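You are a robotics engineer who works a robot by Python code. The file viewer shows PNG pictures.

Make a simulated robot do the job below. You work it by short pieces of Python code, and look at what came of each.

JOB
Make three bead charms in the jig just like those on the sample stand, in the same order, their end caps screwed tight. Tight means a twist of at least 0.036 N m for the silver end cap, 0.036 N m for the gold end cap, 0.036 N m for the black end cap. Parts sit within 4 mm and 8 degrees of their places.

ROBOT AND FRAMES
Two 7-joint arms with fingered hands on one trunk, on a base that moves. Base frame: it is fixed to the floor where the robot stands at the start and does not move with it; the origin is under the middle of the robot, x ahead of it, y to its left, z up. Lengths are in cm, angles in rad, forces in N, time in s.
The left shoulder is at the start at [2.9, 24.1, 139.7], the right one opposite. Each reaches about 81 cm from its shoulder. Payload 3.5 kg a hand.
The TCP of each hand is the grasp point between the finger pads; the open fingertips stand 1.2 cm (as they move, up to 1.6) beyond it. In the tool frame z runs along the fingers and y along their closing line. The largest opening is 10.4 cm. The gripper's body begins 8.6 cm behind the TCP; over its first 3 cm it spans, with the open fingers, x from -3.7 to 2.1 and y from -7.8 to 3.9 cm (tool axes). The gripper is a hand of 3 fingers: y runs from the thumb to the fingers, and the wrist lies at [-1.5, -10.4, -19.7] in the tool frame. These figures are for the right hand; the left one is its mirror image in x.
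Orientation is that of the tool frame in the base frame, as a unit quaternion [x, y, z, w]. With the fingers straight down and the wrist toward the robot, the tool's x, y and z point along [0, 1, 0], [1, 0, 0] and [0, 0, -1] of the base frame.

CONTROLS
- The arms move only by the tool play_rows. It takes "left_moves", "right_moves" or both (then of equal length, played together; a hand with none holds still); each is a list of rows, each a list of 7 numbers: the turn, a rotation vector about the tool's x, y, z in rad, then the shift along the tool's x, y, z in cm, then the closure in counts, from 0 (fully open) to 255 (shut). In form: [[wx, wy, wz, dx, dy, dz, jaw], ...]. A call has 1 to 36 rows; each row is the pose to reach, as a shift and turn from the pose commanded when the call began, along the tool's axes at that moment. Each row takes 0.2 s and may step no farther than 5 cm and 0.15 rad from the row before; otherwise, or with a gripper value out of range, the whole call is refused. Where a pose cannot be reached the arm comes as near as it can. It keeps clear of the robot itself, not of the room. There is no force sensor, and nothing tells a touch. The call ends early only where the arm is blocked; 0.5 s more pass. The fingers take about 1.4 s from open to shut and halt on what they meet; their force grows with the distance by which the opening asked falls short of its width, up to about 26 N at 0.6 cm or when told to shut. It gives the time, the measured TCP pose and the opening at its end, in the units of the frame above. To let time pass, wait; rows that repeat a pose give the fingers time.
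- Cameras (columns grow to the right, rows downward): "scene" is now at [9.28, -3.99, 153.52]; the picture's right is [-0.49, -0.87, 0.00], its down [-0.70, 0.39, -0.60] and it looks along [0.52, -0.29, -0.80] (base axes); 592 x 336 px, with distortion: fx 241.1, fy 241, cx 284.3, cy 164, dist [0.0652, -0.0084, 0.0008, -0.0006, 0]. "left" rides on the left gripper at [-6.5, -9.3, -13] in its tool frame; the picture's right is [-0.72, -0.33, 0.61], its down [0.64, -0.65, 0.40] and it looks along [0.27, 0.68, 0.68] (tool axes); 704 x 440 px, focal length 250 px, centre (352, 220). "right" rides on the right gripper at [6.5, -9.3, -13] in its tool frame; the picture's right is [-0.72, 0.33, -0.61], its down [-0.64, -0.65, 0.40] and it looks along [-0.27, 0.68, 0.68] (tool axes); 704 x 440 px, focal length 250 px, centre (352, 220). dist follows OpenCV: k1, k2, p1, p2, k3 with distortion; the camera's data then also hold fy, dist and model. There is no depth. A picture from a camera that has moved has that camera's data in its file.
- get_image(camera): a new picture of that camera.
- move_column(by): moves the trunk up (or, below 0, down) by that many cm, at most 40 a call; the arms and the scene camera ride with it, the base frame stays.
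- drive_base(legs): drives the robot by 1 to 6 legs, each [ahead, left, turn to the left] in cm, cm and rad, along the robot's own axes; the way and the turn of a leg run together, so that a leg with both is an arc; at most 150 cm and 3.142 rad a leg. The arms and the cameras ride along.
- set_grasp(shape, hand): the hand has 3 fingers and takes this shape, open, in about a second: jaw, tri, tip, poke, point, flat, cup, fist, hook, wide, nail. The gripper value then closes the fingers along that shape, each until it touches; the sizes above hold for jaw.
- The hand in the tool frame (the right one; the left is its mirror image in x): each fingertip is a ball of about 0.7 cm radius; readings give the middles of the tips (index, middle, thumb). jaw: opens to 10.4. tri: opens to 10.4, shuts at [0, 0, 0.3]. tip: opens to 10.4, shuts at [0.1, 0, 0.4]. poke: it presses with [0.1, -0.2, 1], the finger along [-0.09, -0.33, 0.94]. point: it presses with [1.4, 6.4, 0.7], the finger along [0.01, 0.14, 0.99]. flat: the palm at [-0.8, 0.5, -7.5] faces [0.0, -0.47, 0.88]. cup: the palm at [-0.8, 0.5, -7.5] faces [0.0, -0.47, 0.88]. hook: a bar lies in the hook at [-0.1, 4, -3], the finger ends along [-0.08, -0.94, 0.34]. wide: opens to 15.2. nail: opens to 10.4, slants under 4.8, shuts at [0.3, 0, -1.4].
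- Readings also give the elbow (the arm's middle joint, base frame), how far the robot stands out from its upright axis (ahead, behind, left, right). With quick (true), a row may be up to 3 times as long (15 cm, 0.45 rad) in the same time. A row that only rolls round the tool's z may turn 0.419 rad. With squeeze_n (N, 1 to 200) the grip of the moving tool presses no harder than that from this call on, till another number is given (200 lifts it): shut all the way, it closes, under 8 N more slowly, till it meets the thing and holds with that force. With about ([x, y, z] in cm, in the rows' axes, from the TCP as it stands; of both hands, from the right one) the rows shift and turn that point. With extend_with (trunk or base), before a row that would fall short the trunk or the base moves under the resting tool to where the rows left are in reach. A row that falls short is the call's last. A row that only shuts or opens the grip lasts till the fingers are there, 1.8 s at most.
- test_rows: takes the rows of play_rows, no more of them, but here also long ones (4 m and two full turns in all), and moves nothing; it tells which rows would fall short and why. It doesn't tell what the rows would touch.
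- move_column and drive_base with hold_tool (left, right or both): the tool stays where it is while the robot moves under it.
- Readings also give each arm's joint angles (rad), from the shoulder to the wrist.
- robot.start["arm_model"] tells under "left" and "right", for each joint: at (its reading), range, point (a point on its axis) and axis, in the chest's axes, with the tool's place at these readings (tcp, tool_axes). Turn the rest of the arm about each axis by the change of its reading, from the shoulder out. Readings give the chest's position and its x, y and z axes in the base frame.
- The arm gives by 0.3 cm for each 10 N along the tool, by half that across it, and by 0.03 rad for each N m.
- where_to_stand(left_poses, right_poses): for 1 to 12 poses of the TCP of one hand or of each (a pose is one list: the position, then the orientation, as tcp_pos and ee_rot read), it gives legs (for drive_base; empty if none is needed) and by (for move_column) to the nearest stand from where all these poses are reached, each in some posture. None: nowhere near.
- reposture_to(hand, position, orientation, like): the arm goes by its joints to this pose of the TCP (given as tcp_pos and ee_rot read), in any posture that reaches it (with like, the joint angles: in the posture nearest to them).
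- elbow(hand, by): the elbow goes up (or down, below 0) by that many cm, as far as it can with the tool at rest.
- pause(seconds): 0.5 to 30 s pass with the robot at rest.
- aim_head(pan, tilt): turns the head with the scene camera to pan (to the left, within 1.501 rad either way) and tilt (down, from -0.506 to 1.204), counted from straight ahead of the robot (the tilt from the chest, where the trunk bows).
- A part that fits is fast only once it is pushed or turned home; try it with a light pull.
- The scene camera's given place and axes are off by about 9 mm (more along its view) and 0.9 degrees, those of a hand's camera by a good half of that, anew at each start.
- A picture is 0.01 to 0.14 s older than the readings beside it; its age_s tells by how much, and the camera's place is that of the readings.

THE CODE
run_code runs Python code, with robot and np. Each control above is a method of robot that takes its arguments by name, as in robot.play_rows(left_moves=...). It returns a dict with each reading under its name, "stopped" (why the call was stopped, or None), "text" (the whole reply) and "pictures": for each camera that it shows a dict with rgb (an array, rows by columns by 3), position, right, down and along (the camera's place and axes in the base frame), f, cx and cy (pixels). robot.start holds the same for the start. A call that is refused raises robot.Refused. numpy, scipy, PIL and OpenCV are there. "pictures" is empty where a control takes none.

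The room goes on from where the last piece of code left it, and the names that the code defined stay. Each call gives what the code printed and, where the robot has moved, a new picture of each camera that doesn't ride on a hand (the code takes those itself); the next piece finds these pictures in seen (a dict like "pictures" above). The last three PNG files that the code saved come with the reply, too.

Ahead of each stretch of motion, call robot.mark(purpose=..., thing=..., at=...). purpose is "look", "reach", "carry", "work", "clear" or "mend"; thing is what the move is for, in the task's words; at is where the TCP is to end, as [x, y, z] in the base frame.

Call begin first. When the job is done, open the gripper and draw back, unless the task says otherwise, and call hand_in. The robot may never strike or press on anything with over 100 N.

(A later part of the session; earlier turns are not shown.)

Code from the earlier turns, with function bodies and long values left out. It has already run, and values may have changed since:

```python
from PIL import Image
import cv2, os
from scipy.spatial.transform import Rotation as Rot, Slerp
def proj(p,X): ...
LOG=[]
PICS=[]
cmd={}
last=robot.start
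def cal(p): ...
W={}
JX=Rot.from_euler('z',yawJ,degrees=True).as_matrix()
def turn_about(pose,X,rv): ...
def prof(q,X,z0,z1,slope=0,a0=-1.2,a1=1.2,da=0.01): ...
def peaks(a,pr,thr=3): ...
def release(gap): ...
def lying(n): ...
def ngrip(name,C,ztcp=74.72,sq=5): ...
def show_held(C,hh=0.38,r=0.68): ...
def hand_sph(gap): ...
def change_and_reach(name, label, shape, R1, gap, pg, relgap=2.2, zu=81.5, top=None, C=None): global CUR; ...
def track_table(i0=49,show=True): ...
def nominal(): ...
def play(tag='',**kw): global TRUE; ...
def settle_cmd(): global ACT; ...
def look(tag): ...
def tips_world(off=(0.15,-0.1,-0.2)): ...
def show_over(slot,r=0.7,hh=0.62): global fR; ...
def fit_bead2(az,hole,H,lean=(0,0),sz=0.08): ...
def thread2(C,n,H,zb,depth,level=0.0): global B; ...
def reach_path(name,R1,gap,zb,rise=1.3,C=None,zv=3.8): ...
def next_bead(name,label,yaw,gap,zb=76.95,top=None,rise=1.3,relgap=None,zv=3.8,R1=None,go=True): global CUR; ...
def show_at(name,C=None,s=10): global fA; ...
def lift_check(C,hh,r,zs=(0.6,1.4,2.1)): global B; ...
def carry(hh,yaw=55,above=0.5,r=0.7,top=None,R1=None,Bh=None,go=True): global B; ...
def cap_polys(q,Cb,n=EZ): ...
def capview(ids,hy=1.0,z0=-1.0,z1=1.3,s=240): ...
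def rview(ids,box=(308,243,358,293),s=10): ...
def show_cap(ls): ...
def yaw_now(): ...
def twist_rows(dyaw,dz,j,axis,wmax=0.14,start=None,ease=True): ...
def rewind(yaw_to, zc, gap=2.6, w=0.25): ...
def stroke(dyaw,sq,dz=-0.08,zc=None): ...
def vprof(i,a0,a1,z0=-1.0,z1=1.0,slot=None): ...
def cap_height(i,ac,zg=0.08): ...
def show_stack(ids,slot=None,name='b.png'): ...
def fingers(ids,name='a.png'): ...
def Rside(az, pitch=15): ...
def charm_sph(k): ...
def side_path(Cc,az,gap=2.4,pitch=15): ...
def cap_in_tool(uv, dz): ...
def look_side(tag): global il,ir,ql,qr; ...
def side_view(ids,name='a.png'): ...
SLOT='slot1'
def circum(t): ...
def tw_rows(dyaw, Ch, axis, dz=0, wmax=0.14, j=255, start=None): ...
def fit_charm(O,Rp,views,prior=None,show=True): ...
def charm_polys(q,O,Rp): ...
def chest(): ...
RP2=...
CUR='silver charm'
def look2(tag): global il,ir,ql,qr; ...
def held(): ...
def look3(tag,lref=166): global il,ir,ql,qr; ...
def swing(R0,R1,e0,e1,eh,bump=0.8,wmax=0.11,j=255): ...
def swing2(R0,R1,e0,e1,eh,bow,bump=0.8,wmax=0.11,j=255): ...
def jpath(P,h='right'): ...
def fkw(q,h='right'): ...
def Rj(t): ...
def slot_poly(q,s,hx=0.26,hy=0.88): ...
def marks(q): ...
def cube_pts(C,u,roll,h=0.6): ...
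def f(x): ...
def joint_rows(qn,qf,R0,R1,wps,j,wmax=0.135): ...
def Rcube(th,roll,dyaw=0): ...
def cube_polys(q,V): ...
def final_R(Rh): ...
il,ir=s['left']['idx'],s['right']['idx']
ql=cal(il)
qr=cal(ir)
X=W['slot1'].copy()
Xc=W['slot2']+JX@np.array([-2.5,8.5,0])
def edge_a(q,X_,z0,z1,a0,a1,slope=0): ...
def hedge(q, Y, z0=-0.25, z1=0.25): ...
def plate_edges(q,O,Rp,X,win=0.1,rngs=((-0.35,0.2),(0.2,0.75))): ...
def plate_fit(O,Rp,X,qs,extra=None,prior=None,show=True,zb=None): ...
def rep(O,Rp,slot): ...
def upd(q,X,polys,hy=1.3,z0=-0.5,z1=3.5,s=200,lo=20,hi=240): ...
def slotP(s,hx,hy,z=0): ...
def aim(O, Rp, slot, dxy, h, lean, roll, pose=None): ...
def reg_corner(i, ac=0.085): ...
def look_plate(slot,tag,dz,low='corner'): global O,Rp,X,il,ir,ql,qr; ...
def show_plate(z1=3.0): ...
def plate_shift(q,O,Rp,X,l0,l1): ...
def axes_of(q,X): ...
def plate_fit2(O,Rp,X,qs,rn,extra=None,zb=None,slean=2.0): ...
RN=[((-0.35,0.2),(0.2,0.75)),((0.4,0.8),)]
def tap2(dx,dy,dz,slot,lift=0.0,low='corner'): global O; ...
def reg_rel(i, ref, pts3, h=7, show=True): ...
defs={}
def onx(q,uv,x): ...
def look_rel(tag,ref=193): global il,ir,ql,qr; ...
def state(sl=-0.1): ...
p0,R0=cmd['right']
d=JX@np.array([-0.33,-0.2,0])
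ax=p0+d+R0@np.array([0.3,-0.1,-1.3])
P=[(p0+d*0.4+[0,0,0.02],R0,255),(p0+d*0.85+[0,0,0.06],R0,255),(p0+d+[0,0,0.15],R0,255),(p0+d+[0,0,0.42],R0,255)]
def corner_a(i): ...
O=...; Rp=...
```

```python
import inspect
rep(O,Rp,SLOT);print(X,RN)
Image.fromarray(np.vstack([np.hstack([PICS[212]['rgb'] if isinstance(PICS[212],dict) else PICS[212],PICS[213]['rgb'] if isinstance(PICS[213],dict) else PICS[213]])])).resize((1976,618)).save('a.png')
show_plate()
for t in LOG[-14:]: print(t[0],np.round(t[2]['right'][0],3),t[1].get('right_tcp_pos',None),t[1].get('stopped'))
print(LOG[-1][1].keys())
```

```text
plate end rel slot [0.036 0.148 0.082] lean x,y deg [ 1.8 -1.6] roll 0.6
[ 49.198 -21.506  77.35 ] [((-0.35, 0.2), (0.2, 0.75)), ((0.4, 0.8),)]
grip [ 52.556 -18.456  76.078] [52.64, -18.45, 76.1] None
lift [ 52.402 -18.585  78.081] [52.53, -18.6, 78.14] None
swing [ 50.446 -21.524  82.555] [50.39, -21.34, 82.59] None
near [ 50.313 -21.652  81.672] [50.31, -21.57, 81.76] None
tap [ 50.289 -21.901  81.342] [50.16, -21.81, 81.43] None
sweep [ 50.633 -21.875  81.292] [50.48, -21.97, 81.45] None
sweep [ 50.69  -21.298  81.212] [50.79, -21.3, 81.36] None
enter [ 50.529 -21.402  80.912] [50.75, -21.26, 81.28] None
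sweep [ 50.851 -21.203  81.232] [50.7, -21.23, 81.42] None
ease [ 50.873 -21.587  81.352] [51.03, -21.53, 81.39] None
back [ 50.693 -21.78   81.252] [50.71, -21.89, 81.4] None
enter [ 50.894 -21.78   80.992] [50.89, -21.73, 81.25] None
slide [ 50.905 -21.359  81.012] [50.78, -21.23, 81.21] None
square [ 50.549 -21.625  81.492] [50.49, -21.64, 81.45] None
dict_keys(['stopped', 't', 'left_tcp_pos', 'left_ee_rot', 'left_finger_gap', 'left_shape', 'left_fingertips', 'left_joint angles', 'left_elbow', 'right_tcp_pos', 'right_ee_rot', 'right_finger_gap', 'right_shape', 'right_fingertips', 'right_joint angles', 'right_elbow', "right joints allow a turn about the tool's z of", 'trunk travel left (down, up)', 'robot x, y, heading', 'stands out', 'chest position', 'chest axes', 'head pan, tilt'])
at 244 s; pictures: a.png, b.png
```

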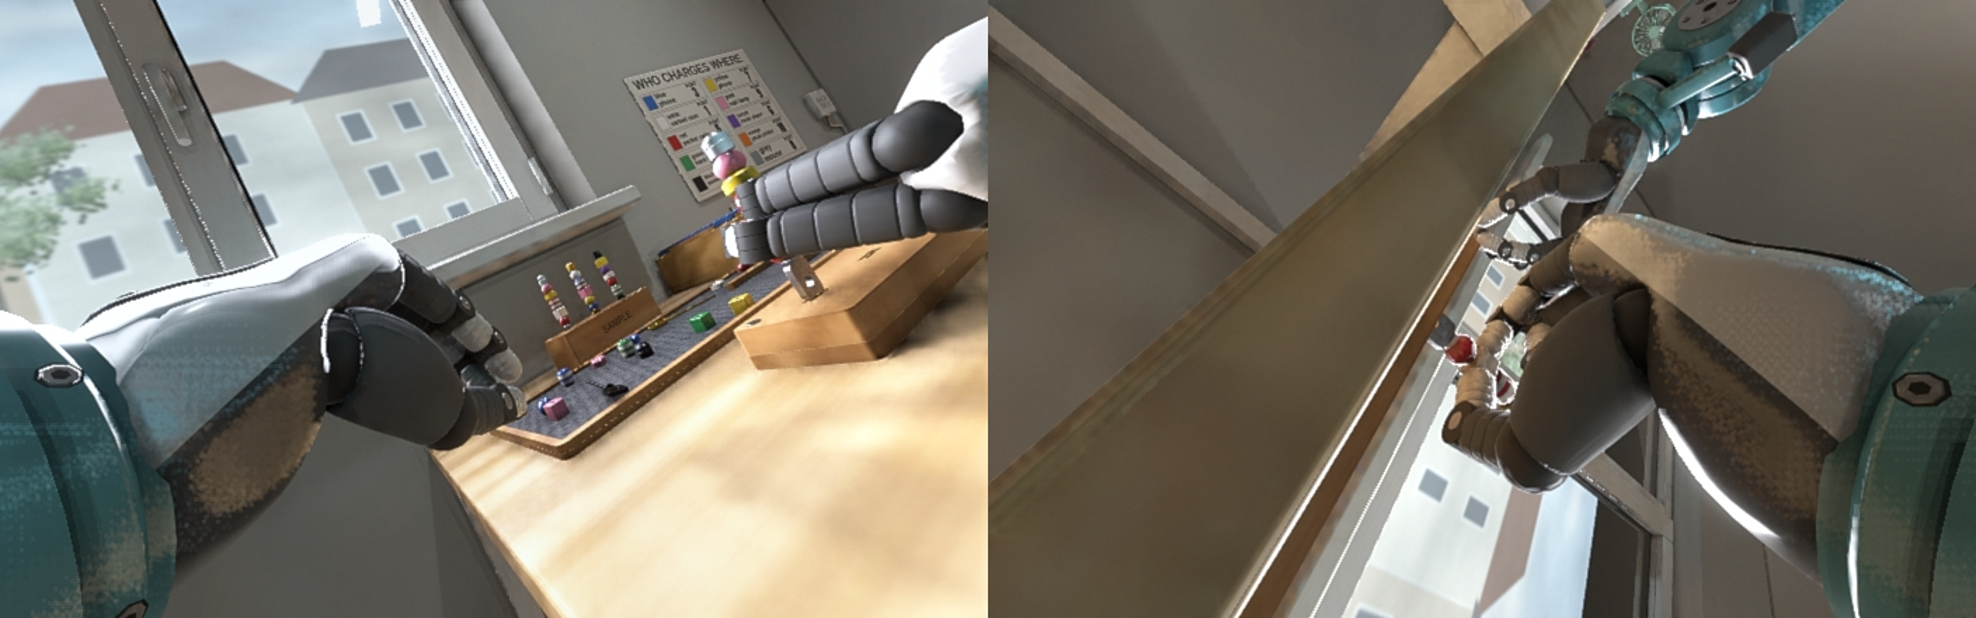

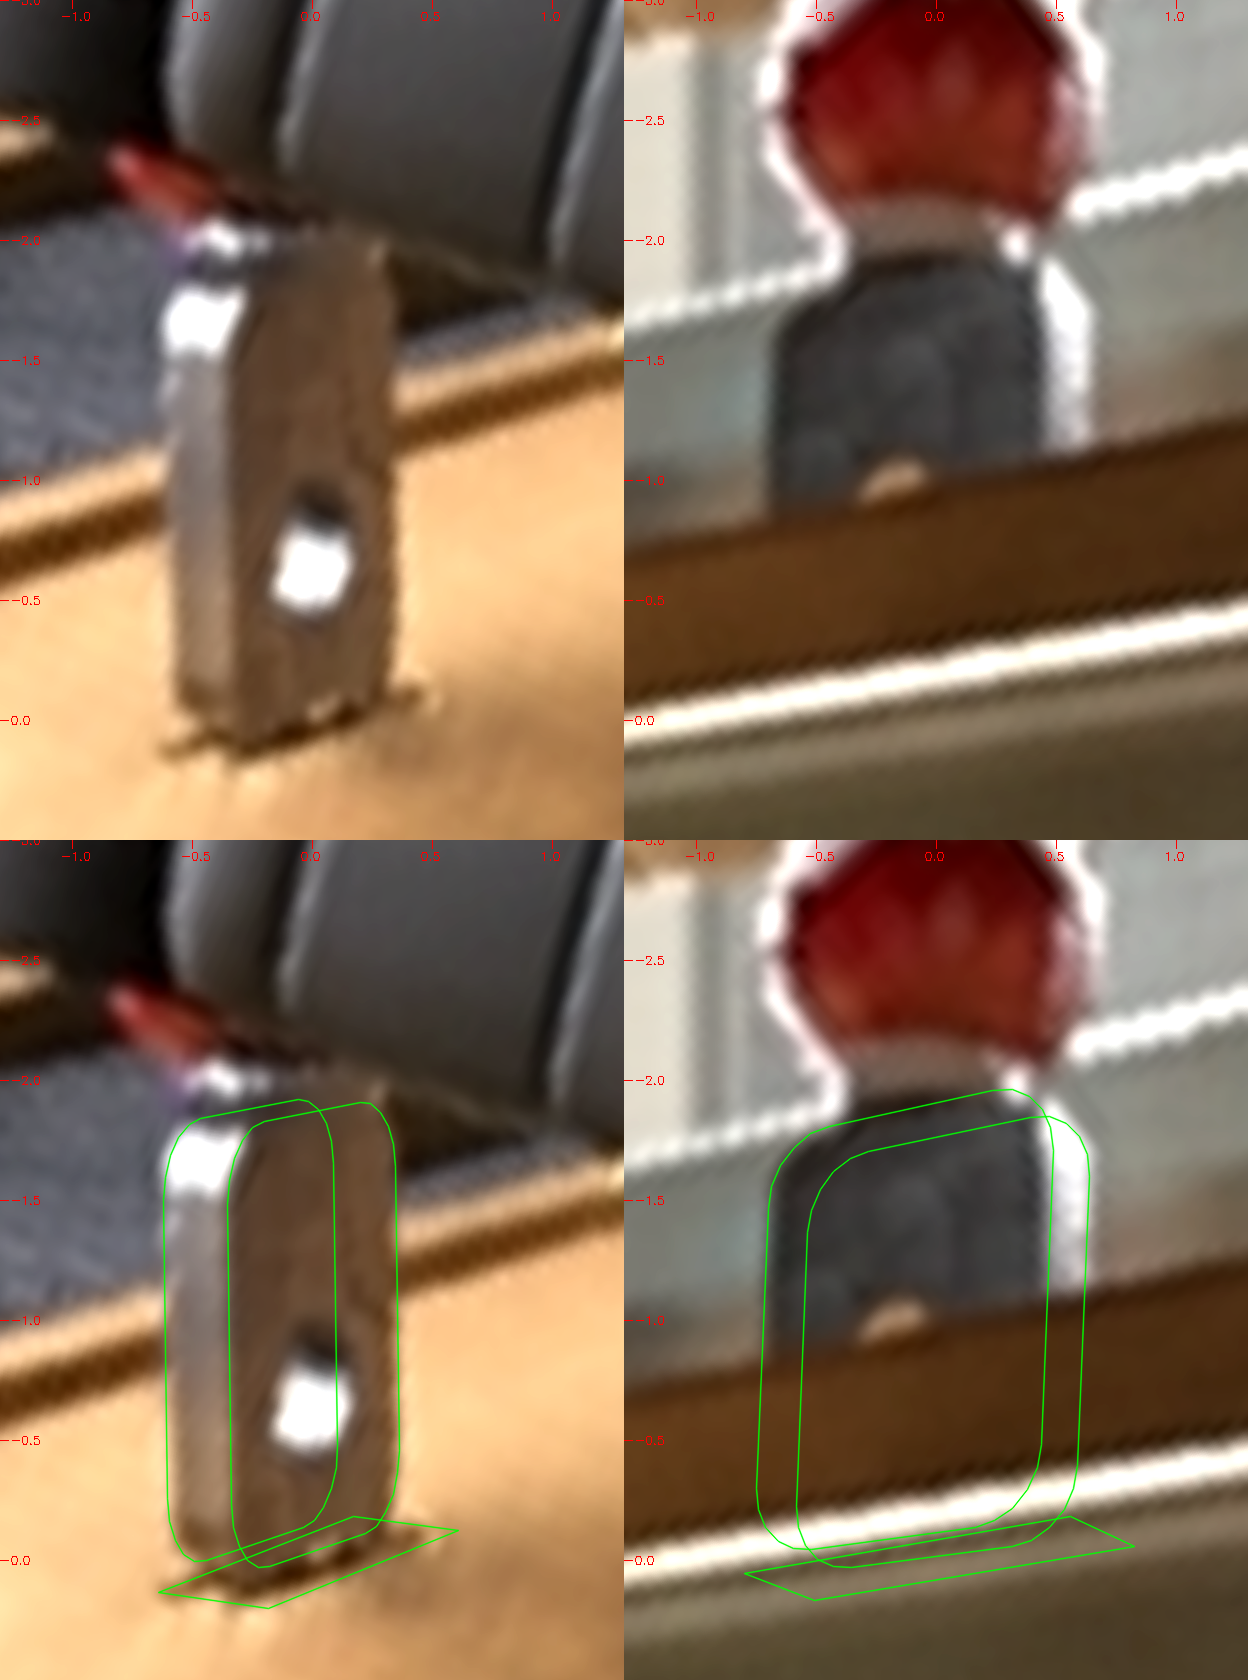

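```python
p0,R0=cmd['right'];d=JX@np.array([-0.02,-0.10,0]);ip=ir;ipl=il
P=[(p0+d*0.9,R0,255),(p0+d+[0,0,-0.04],R0,255),(p0+d+[0,0,-0.2],R0,255),(p0+d+[0,0,-0.36],R0,255)]
robot.mark(purpose='mend',thing=CUR,at=[float(v) for v in P[-1][0]]);play('enter',right=P);print(last['right_tcp_pos'],cmd['right'][0]);look_rel('enter');state(-0.1)
```

```text
enter right t 245.0 pos [ 50.6  -21.84  81.21] err [ 0.081 -0.118  0.078] roterr [ 0.003 -0.008 -0.002] gap 0.61 q [1.066, 0.703, -2.084, 1.986, -1.278, -1.36, 0.525]
[50.6, -21.84, 81.21] [ 50.519 -21.722  81.132]
reg 214 left 18 med 0.1 max 2.68 [ 0.011 -0.003  0.004] [ 0.05  -0.193 -0.232]
reg 215 right 10 med 0.08 max 1.08 [-0.053  0.081  0.005] [ 0.683 -0.316  1.669]
214 215 [[0.24, 1.04, -1.35], [-0.88, -0.27, -5.89], [0.23, -1.29, -1.47]] hand moved [ 0.189 -0.142 -0.217]
in hand px: red, thumb, index [[2.09, 0.72, 0.94], [0.46, -0.51, 0.97], [-0.16, 0.0, 0.99]]
[[(-0.66, 82), (-0.41, 38), (0.27, 65), (0.44, 15)], [(-0.68, 27), (-0.45, 41), (0.27, 42)]]
left, z 0.6 moved a,z [[-0.068 -0.032]] 0.99
left, z 1.6 moved a,z [[-0.092 -0.035]] 0.99
left, z 8.3 moved a,z [[-0.154 -0.089]] 0.95
at 245 s; pictures: scene, b.png, a.png
```

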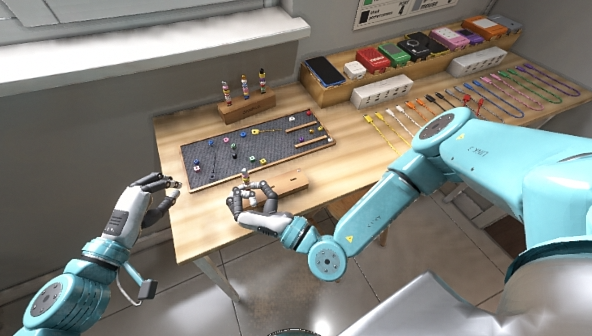

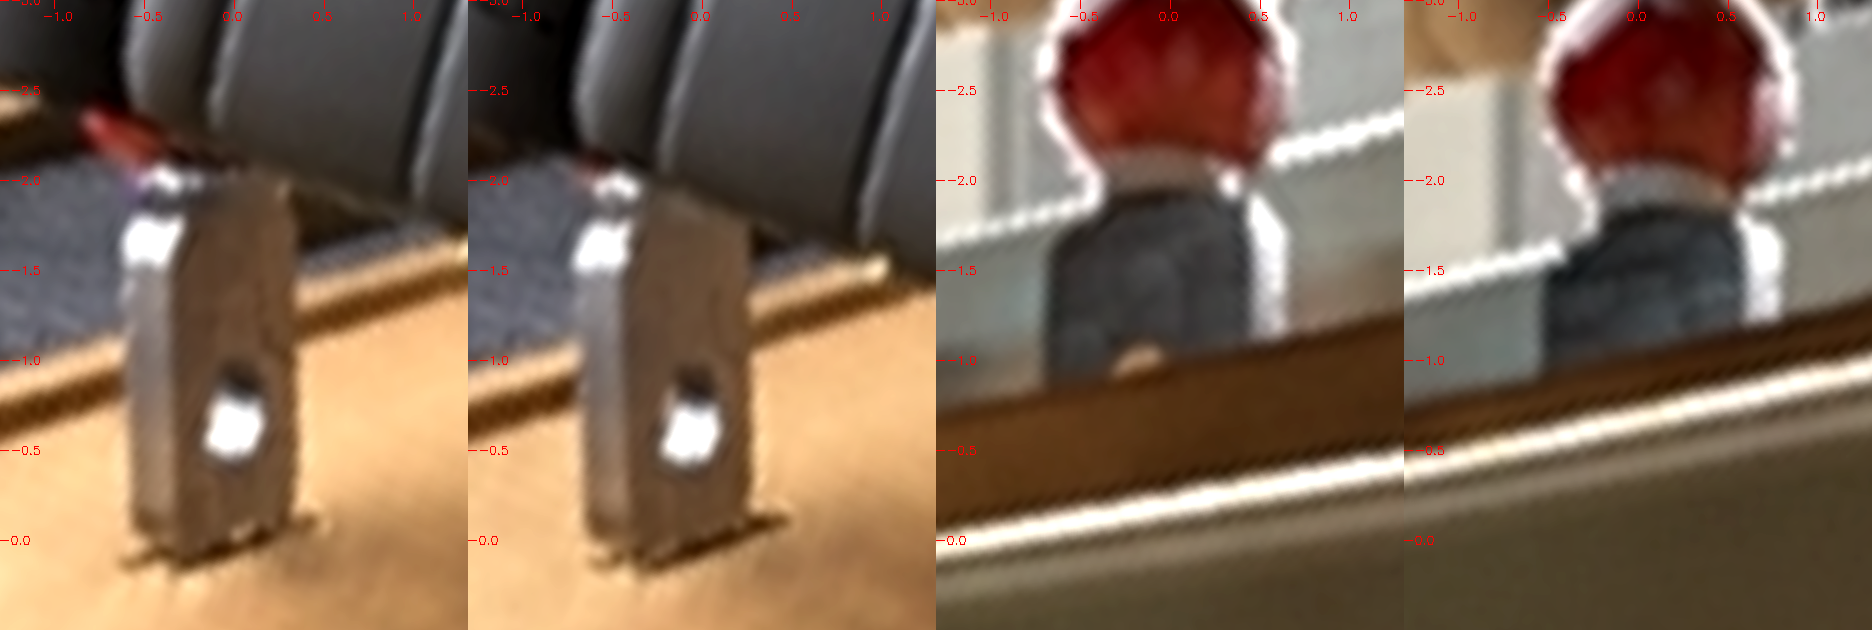

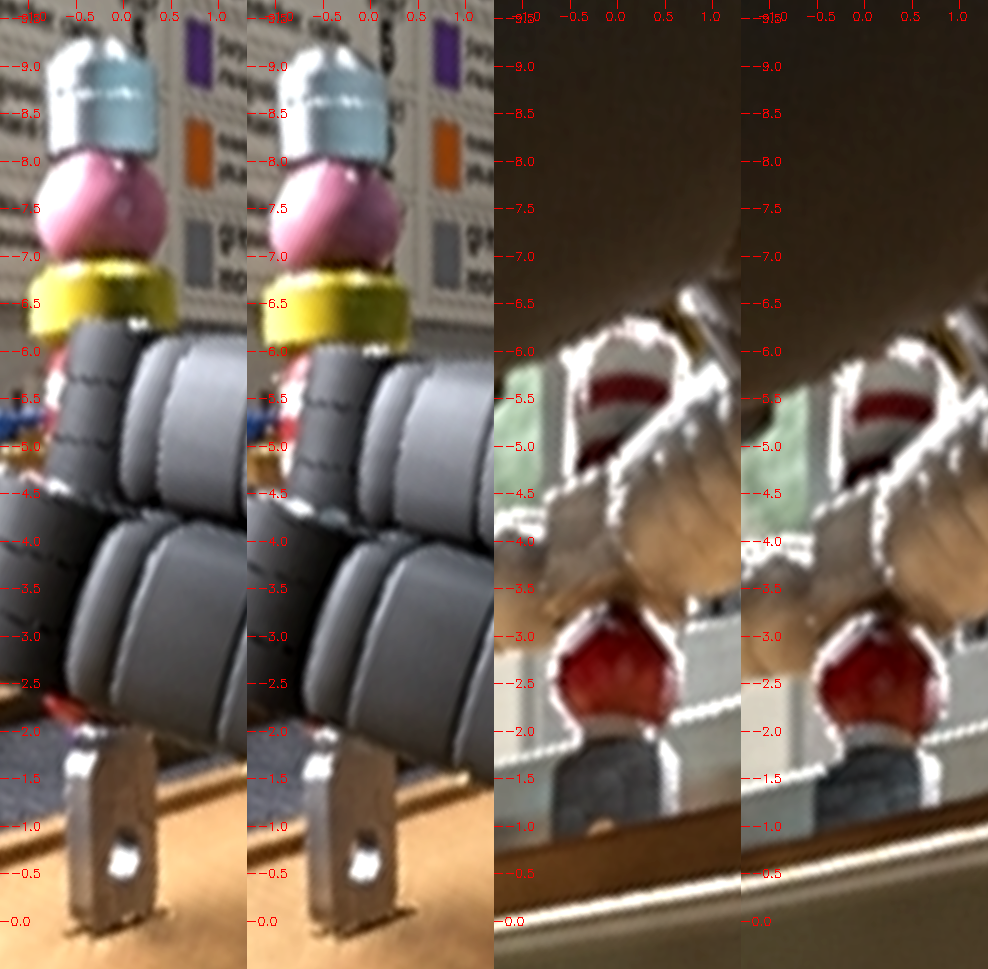

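```python
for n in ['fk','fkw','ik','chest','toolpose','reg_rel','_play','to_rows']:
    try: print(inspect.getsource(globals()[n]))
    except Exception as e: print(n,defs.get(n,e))
prev=None
for k,t in enumerate(LOG):
    r=t[1]
    if 'right_joint angles' not in r: continue
    q=np.array(r['right_joint angles']);p=np.array(r['right_tcp_pos']);Rm=Rot.from_quat(r['right_ee_rot']).as_matrix();c=t[2]['right']
    if prev is not None:
        print(k,t[0][:8].ljust(8),'dt %.1f'%(r['t']-prev[3]),'dcmd',(c[0]-prev[1][0]).round(2),'%.2f'%Rot.from_matrix(c[1]@prev[1][1].T).magnitude(),'e',(p-c[0]).round(2),(1000*Rot.from_matrix(Rm@c[1].T).as_rotvec()).round(0),'dq',((q-prev[0])*1000).round(0).astype(int),'chest',np.round(r['chest position'],1)[2])
    prev=(q,c,p,r['t'])
```

```text
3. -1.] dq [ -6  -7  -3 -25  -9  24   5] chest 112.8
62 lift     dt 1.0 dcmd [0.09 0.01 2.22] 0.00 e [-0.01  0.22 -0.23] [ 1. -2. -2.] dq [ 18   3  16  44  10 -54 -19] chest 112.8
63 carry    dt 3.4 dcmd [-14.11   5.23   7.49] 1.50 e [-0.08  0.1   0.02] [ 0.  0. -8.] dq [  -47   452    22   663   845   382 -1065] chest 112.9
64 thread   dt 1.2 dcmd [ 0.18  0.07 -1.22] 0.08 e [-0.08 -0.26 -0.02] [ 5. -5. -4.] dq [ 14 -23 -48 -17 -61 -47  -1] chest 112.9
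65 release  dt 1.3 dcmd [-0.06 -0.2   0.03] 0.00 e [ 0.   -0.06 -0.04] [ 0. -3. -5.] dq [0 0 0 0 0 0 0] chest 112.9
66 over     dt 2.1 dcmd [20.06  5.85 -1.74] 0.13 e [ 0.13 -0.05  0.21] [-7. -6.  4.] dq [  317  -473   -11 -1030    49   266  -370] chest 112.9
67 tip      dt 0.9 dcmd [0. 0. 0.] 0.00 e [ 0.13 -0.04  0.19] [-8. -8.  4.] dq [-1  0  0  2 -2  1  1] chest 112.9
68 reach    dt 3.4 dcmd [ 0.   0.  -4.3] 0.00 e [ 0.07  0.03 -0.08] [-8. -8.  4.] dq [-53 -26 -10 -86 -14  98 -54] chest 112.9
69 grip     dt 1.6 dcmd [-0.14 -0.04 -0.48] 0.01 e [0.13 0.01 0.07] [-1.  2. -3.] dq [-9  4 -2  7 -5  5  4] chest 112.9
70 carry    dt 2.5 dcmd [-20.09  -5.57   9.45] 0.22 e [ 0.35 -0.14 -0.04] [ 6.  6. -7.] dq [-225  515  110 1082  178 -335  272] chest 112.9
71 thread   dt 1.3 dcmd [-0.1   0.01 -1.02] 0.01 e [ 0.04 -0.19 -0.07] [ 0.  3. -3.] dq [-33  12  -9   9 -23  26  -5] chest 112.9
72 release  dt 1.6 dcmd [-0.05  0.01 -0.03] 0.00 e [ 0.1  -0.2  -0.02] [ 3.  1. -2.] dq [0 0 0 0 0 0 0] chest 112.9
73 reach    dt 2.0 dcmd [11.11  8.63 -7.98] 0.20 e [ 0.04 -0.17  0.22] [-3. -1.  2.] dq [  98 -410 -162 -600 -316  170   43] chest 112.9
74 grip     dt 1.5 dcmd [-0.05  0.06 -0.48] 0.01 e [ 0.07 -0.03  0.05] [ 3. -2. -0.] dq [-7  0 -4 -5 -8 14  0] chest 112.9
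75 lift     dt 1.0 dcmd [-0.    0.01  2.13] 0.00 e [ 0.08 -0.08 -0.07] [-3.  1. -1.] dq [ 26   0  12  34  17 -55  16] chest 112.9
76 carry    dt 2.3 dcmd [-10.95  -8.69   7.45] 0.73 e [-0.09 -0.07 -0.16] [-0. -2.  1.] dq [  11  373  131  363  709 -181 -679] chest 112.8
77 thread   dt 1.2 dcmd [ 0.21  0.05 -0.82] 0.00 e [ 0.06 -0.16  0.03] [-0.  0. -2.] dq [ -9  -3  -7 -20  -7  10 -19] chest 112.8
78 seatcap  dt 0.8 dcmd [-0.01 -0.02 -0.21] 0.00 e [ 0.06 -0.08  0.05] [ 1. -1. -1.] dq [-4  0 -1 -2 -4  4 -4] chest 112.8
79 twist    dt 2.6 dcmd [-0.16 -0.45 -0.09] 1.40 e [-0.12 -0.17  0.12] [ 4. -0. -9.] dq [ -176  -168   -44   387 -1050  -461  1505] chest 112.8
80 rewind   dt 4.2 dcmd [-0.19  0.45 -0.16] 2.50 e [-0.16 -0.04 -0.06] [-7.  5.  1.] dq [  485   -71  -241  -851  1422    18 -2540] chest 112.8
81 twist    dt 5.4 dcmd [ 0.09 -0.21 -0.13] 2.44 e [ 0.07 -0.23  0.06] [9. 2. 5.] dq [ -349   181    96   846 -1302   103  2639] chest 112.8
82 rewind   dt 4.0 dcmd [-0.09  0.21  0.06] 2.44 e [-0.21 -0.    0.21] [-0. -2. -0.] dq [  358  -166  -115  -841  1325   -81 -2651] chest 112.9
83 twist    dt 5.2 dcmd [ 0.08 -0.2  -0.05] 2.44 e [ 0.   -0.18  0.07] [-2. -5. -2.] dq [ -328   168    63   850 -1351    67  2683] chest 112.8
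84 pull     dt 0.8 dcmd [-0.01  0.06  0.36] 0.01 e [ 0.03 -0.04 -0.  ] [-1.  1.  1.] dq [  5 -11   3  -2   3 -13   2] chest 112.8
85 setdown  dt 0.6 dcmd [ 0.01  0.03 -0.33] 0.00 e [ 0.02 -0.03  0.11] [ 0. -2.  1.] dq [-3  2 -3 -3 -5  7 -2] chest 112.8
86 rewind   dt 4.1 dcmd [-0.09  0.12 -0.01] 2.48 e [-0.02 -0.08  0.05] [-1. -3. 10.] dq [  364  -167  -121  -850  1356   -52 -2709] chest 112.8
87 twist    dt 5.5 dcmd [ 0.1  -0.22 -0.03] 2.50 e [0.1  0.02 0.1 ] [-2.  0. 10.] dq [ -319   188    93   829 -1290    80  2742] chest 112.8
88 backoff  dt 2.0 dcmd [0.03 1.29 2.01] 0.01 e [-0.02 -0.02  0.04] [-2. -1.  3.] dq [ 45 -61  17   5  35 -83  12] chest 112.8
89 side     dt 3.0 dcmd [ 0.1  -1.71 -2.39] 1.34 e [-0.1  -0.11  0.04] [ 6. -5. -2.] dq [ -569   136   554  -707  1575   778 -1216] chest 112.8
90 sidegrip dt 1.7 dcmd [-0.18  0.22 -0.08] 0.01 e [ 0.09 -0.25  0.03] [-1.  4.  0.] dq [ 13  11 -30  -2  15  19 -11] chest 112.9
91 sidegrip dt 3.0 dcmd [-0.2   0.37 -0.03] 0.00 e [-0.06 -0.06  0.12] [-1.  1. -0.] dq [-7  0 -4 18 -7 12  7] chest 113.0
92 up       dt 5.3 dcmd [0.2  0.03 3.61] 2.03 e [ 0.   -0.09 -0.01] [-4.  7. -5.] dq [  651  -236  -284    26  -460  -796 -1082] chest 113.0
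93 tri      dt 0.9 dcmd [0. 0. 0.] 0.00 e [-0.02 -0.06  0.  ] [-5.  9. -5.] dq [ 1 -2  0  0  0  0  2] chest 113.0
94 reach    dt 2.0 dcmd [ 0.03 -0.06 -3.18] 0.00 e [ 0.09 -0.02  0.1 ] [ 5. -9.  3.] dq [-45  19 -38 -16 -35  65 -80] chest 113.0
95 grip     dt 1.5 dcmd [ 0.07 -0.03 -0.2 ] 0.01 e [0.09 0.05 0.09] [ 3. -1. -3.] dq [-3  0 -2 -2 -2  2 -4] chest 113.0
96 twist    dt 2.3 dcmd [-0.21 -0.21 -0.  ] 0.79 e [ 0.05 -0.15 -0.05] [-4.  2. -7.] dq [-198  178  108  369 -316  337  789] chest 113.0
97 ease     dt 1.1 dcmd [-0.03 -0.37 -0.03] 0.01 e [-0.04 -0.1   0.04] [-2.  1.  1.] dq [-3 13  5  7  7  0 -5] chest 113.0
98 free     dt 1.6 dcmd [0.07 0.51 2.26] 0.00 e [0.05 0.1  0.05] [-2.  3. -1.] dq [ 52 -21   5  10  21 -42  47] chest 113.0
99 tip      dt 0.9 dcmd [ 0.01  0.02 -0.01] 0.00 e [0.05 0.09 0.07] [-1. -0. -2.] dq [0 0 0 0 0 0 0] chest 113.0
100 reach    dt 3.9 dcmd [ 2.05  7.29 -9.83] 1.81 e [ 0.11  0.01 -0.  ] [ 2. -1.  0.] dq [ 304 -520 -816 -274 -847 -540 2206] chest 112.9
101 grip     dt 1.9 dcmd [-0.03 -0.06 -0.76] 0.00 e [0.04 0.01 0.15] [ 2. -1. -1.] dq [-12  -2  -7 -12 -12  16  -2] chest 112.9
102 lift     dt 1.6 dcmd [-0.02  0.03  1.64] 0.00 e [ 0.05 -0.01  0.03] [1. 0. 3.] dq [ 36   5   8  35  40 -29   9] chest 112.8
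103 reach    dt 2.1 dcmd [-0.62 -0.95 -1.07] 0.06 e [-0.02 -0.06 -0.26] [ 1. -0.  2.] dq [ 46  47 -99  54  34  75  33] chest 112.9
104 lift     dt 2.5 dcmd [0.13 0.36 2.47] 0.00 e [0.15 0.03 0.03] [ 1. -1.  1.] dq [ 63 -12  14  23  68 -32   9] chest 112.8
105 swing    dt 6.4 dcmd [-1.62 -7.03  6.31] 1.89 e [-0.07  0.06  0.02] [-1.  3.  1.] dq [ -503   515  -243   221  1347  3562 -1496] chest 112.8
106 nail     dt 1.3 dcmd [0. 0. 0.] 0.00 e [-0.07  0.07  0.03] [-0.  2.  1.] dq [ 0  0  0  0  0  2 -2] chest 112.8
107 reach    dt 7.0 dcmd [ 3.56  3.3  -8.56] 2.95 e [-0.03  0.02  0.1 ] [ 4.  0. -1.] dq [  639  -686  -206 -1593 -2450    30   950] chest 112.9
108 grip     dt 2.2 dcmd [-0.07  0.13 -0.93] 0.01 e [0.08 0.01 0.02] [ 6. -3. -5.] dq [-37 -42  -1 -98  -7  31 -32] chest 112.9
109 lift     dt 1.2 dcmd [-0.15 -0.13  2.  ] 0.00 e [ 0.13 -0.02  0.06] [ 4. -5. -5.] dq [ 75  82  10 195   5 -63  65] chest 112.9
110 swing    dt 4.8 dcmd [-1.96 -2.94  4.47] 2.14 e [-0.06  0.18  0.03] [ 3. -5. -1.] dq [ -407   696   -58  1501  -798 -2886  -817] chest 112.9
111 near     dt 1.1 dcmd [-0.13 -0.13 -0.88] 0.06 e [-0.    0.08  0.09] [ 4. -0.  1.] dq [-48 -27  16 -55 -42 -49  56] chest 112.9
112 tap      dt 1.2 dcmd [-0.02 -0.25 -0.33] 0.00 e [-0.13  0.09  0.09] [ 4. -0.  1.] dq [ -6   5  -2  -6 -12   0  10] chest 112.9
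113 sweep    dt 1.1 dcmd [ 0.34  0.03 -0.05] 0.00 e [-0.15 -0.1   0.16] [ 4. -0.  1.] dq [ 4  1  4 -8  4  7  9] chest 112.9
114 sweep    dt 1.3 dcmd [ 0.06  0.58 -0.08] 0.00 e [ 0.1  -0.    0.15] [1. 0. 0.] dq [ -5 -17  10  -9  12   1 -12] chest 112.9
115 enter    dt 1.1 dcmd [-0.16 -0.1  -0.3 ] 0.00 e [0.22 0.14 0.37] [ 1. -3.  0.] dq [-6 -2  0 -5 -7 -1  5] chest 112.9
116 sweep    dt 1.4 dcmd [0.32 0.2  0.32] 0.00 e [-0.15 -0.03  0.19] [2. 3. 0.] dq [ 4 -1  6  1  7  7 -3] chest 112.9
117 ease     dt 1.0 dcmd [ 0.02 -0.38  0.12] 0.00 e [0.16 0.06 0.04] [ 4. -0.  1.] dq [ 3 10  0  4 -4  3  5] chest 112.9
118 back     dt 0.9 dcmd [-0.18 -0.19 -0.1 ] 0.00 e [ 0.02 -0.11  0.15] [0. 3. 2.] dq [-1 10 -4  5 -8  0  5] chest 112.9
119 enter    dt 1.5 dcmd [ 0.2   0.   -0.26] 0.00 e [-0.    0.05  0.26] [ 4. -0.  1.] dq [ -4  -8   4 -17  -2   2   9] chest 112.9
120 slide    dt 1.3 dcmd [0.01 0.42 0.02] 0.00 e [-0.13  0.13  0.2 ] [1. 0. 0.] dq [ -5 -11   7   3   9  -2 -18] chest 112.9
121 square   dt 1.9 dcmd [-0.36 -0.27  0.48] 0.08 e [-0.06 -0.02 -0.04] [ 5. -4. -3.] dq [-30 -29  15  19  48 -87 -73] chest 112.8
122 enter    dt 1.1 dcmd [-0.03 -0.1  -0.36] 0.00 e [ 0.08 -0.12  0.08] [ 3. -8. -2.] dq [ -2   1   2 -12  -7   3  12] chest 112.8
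at 245 s; pictures: none, as the robot has not moved
```

```python
out=[]
for i in range(len(PICS)):
    try:
        p=PICS[i]
        q=cal(i)
    except Exception as e: continue
    for s_ in('slot1','slot2'):
        v=W[s_]-q['position'];d=np.linalg.norm(v);u=proj(q,W[s_])
        if d<27 and 10<u[0]<694 and 10<u[1]<430 and v@q['along']>0 and v[2]<-2: out.append((i,s_[-1],p.get('cam',''),round(d,1),round(float(np.degrees(np.arcsin(-v[2]/d)))),round(float(np.degrees(np.arctan2(v[1],v[0]))))))
print([o for o in out if o[1]=='1'])
```

```text
[(6, '1', 'right', np.float64(24.0), 58, 34), (9, '1', 'right', np.float64(24.0), 59, 33), (10, '1', 'left', np.float64(20.5), 39, -34), (12, '1', 'left', np.float64(20.5), 39, -34), (14, '1', 'left', np.float64(20.5), 39, -34), (16, '1', 'left', np.float64(20.5), 39, -34), (18, '1', 'left', np.float64(20.5), 39, -34), (19, '1', 'right', np.float64(15.7), 8, 23), (20, '1', 'left', np.float64(18.3), 18, -38), (21, '1', 'right', np.float64(15.7), 8, 23), (22, '1', 'left', np.float64(18.3), 18, -38), (24, '1', 'left', np.float64(18.3), 18, -38), (26, '1', 'left', np.float64(18.3), 18, -38), (28, '1', 'left', np.float64(18.2), 18, -38), (29, '1', 'right', np.float64(20.8), 58, 124), (30, '1', 'left', np.float64(18.2), 18, -38), (31, '1', 'right', np.float64(18.2), 51, 124), (32, '1', 'left', np.float64(18.2), 18, -38), (33, '1', 'right', np.float64(20.3), 55, 125), (34, '1', 'left', np.float64(18.2), 18, -38), (35, '1', 'right', np.float64(18.0), 53, 119), (36, '1', 'left', np.float64(18.2), 18, -38), (37, '1', 'right', np.float64(18.0), 53, 119), (38, '1', 'left', np.float64(18.3), 18, -38), (39, '1', 'right', np.float64(19.1), 50, 131), (40, '1', 'left', np.float64(18.2), 18, -38), (41, '1', 'right', np.float64(20.2), 53, 130), (42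, '1', 'left', np.float64(18.2), 18, -38), (43, '1', 'right', np.float64(17.9), 64, 129), (44, '1', 'left', np.float64(18.2), 18, -38), (45, '1', 'right', np.float64(16.6), 62, 128), (46, '1', 'left', np.float64(18.2), 18, -38), (47, '1', 'right', np.float64(16.6), 62, 128), (48, '1', 'left', np.float64(18.2), 18, -38), (49, '1', 'right', np.float64(20.2), 67, 128), (50, '1', 'left', np.float64(18.3), 18, -38), (51, '1', 'right', np.float64(16.1), 13, 6), (52, '1', 'left', np.float64(18.2), 18, -38), (54, '1', 'left', np.float64(18.3), 18, -38), (56, '1', 'left', np.float64(18.3), 18, -38), (58, '1', 'left', np.float64(18.3), 18, -38), (60, '1', 'left', np.float64(18.2), 18, -38), (62, '1', 'left', np.float64(18.3), 18, -38), (64, '1', 'left', np.float64(18.2), 18, -38), (66, '1', 'left', np.float64(18.3), 18, -38), (68, '1', 'left', np.float64(18.3), 18, -38), (69, '1', 'right', np.float64(20.6), 76, 97), (70, '1', 'left', np.float64(18.3), 18, -38), (71, '1', 'right', np.float64(14.0), 70, 97), (72, '1', 'left', np.float64(18.3), 18, -38), (73, '1', 'right', np.float64(13.6), 68, 98), (74, '1', 'left', np.float64(18.3), 18, -38), (75, '1', 'right', np.float64(24.5), 63, 27), (76, '1', 'left', np.float64(18.2), 18, -38), (77, '1', 'right', np.float64(23.5), 62, 26), (78, '1', 'left', np.float64(18.3), 18, -38), (80, '1', 'left', np.float64(18.3), 18, -38), (82, '1', 'left', np.float64(18.2), 18, -38), (83, '1', 'right', np.float64(24.4), 63, 21), (84, '1', 'left', np.float64(18.3), 18, -38), (85, '1', 'right', np.float64(23.4), 63, 21), (86, '1', 'left', np.float64(18.3), 18, -38), (88, '1', 'left', np.float64(18.3), 18, -38), (90, '1', 'left', np.float64(18.2), 18, -38), (91, '1', 'right', np.float64(24.7), 63, 24), (92, '1', 'left', np.float64(18.3), 18, -38), (93, '1',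 'right', np.float64(23.4), 63, 26), (94, '1', 'left', np.float64(18.2), 18, -38), (96, '1', 'left', np.float64(18.2), 18, -38), (98, '1', 'left', np.float64(18.3), 18, -38), (100, '1', 'left', np.float64(18.3), 18, -38), (102, '1', 'left', np.float64(18.3), 18, -38), (104, '1', 'left', np.float64(18.3), 18, -38), (106, '1', 'left', np.float64(18.3), 18, -38), (107, '1', 'right', np.float64(23.2), 62, 13), (108, '1', 'left', np.float64(18.3), 18, -38), (109, '1', 'right', np.float64(22.0), 61, 10), (110, '1', 'left', np.float64(18.3), 18, -38), (112, '1', 'left', np.float64(18.2), 18, -38), (114, '1', 'left', np.float64(18.3), 18, -38), (115, '1', 'right', np.float64(24.5), 65, 22), (116, '1', 'left', np.float64(18.2), 18, -38), (117, '1', 'right', np.float64(23.6), 62, 21), (118, '1', 'left', np.float64(18.3), 18, -38), (120, '1', 'left', np.float64(18.3), 18, -38), (122, '1', 'left', np.float64(18.3), 18, -38), (124, '1', 'left', np.float64(18.3), 18, -38), (125, '1', 'right', np.float64(24.6), 63, 51), (126, '1', 'left', np.float64(18.3), 18, -38), (127, '1', 'right', np.float64(23.8), 63, 52), (128, '1', 'left', np.float64(18.3), 18, -38), (129, '1', 'right', np.float64(23.7), 63, 52), (130, '1', 'left', np.float64(18.3), 18, -38), (131, '1', 'right', np.float64(23.6), 63, -27), (132, '1', 'left', np.float64(18.2), 18, -38), (133, '1', 'right', np.float64(23.5), 62, 114), (134, '1', 'left', np.float64(18.3), 18, -38), (135, '1', 'right', np.float64(23.5), 63, -25), (136, '1', 'left', np.float64(18.3), 18, -38), (137, '1', 'right', np.float64(23.6), 62, 114), (138, '1', 'left', np.float64(18.2), 18, -38), (139, '1', 'right', np.float64(23.5), 61, -25), (140, '1', 'left', np.float64(18.3), 18, -38), (141, '1', 'right', np.float64(23.7), 62, -27), (142, '1', 'left', np.float64(18.3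), 18, -38), (143, '1', 'right', np.float64(23.5), 63, -27), (144, '1', 'left', np.float64(18.3), 18, -38), (145, '1', 'right', np.float64(25.7), 63, -33), (146, '1', 'left', np.float64(18.3), 18, -38), (147, '1', 'right', np.float64(22.3), 48, 79), (148, '1', 'left', np.float64(18.3), 18, -38), (149, '1', 'right', np.float64(22.2), 48, 79), (150, '1', 'left', np.float64(18.3), 18, -38), (151, '1', 'right', np.float64(21.8), 49, 77), (152, '1', 'left', np.float64(18.3), 18, -38), (153, '1', 'right', np.float64(26.4), 66, 91), (154, '1', 'left', np.float64(18.2), 18, -38), (155, '1', 'right', np.float64(23.5), 62, 91), (156, '1', 'left', np.float64(18.3), 18, -38), (157, '1', 'right', np.float64(23.3), 62, 91), (158, '1', 'left', np.float64(18.3), 18, -38), (159, '1', 'right', np.float64(23.3), 61, 46), (160, '1', 'left', np.float64(18.2), 18, -38), (161, '1', 'right', np.float64(23.5), 60, 47), (162, '1', 'left', np.float64(18.3), 18, -38), (163, '1', 'right', np.float64(25.2), 64, 46), (164, '1', 'left', np.float64(18.3), 18, -38), (165, '1', 'right', np.float64(25.2), 64, 46), (167, '1', 'right', np.float64(22.2), 32, -81), (169, '1', 'right', np.float64(22.0), 30, -80), (171, '1', 'right', np.float64(22.6), 34, -80), (173, '1', 'right', np.float64(22.6), 34, -80), (175, '1', 'right', np.float64(21.2), 32, -75), (177, '1', 'right', np.float64(23.0), 37, -77), (179, '1', 'right', np.float64(23.0), 37, -77), (180, '1', 'left', np.float64(22.5), 13, -66), (181, '1', 'right', np.float64(21.2), 37, 6), (182, '1', 'left', np.float64(22.5), 13, -66), (183, '1', 'right', np.float64(21.1), 37, 6), (184, '1', 'left', np.float64(22.5), 13, -66), (185, '1', 'right', np.float64(17.0), 47, 141), (186, '1', 'left', np.float64(22.6), 13, -65), (187, '1', 'right', np.float64(16.3), 45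, 141), (188, '1', 'left', np.float64(22.5), 13, -66), (189, '1', 'right', np.float64(17.7), 49, 140), (190, '1', 'left', np.float64(22.5), 13, -66), (192, '1', 'left', np.float64(22.5), 13, -66), (194, '1', 'left', np.float64(22.5), 13, -66), (196, '1', 'left', np.float64(22.5), 13, -66), (198, '1', 'left', np.float64(22.5), 13, -66), (200, '1', 'left', np.float64(22.5), 13, -66), (202, '1', 'left', np.float64(22.5), 13, -66), (204, '1', 'left', np.float64(22.5), 13, -66), (206, '1', 'left', np.float64(22.5), 13, -66), (208, '1', 'left', np.float64(22.5), 13, -66), (210, '1', 'left', np.float64(22.5), 13, -66), (212, '1', 'left', np.float64(22.5), 13, -66), (214, '1', 'left', np.float64(22.5), 13, -66)]
at 245 s; pictures: none, as the robot has not moved
```

```python
def rect(q,C,hx=0.6,hy=1.1,s=200,z=0):
    xs=np.arange(hx,-hx,-1/s);ys=np.arange(hy,-hy,-1/s);G=C+(JX@np.stack([np.repeat(xs,len(ys)),np.tile(ys,len(xs)),np.full(len(xs)*len(ys),z)])).T
    U=proj(q,G).reshape(len(xs),len(ys),2).astype(np.float32);return cv2.remap(q['rgb'],U[...,0],U[...,1],cv2.INTER_CUBIC)
rows=[]
for grp in([(6,'slot1'),(31,'slot1'),(45,'slot1'),(47,'slot1')],[(181,'slot1'),(183,'slot1'),(185,'slot1'),(187,'slot1')],[(169,'slot1'),(175,'slot1'),(177,'slot1'),(10,'slot1')],[(71,'slot2'),(73,'slot2'),(45,'slot2'),(187,'slot2')],[(182,'slot1'),(20,'slot1'),(51,'slot1'),(19,'slot1')]):
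    r_=[]
    for i,s_ in grp:
        a=rect(cal(i),W[s_]).copy()
        for hx,hy,c in((0.25,0.8,(0,255,0)),):
            for sx in(-1,1):
                for sy in(-1,1): cv2.circle(a,(int((1.1-sy*hy)*200),int((0.6-sx*hx)*200)),2,c,-1)
        cv2.putText(a,'%d %s'%(i,s_),(4,14),0,0.5,(255,0,0),1);r_.append(a[:240,:440])
    rows.append(np.hstack(r_))
Image.fromarray(np.vstack(rows)).save('a.png')
```

```text
at 245 s; pictures: a.png
```

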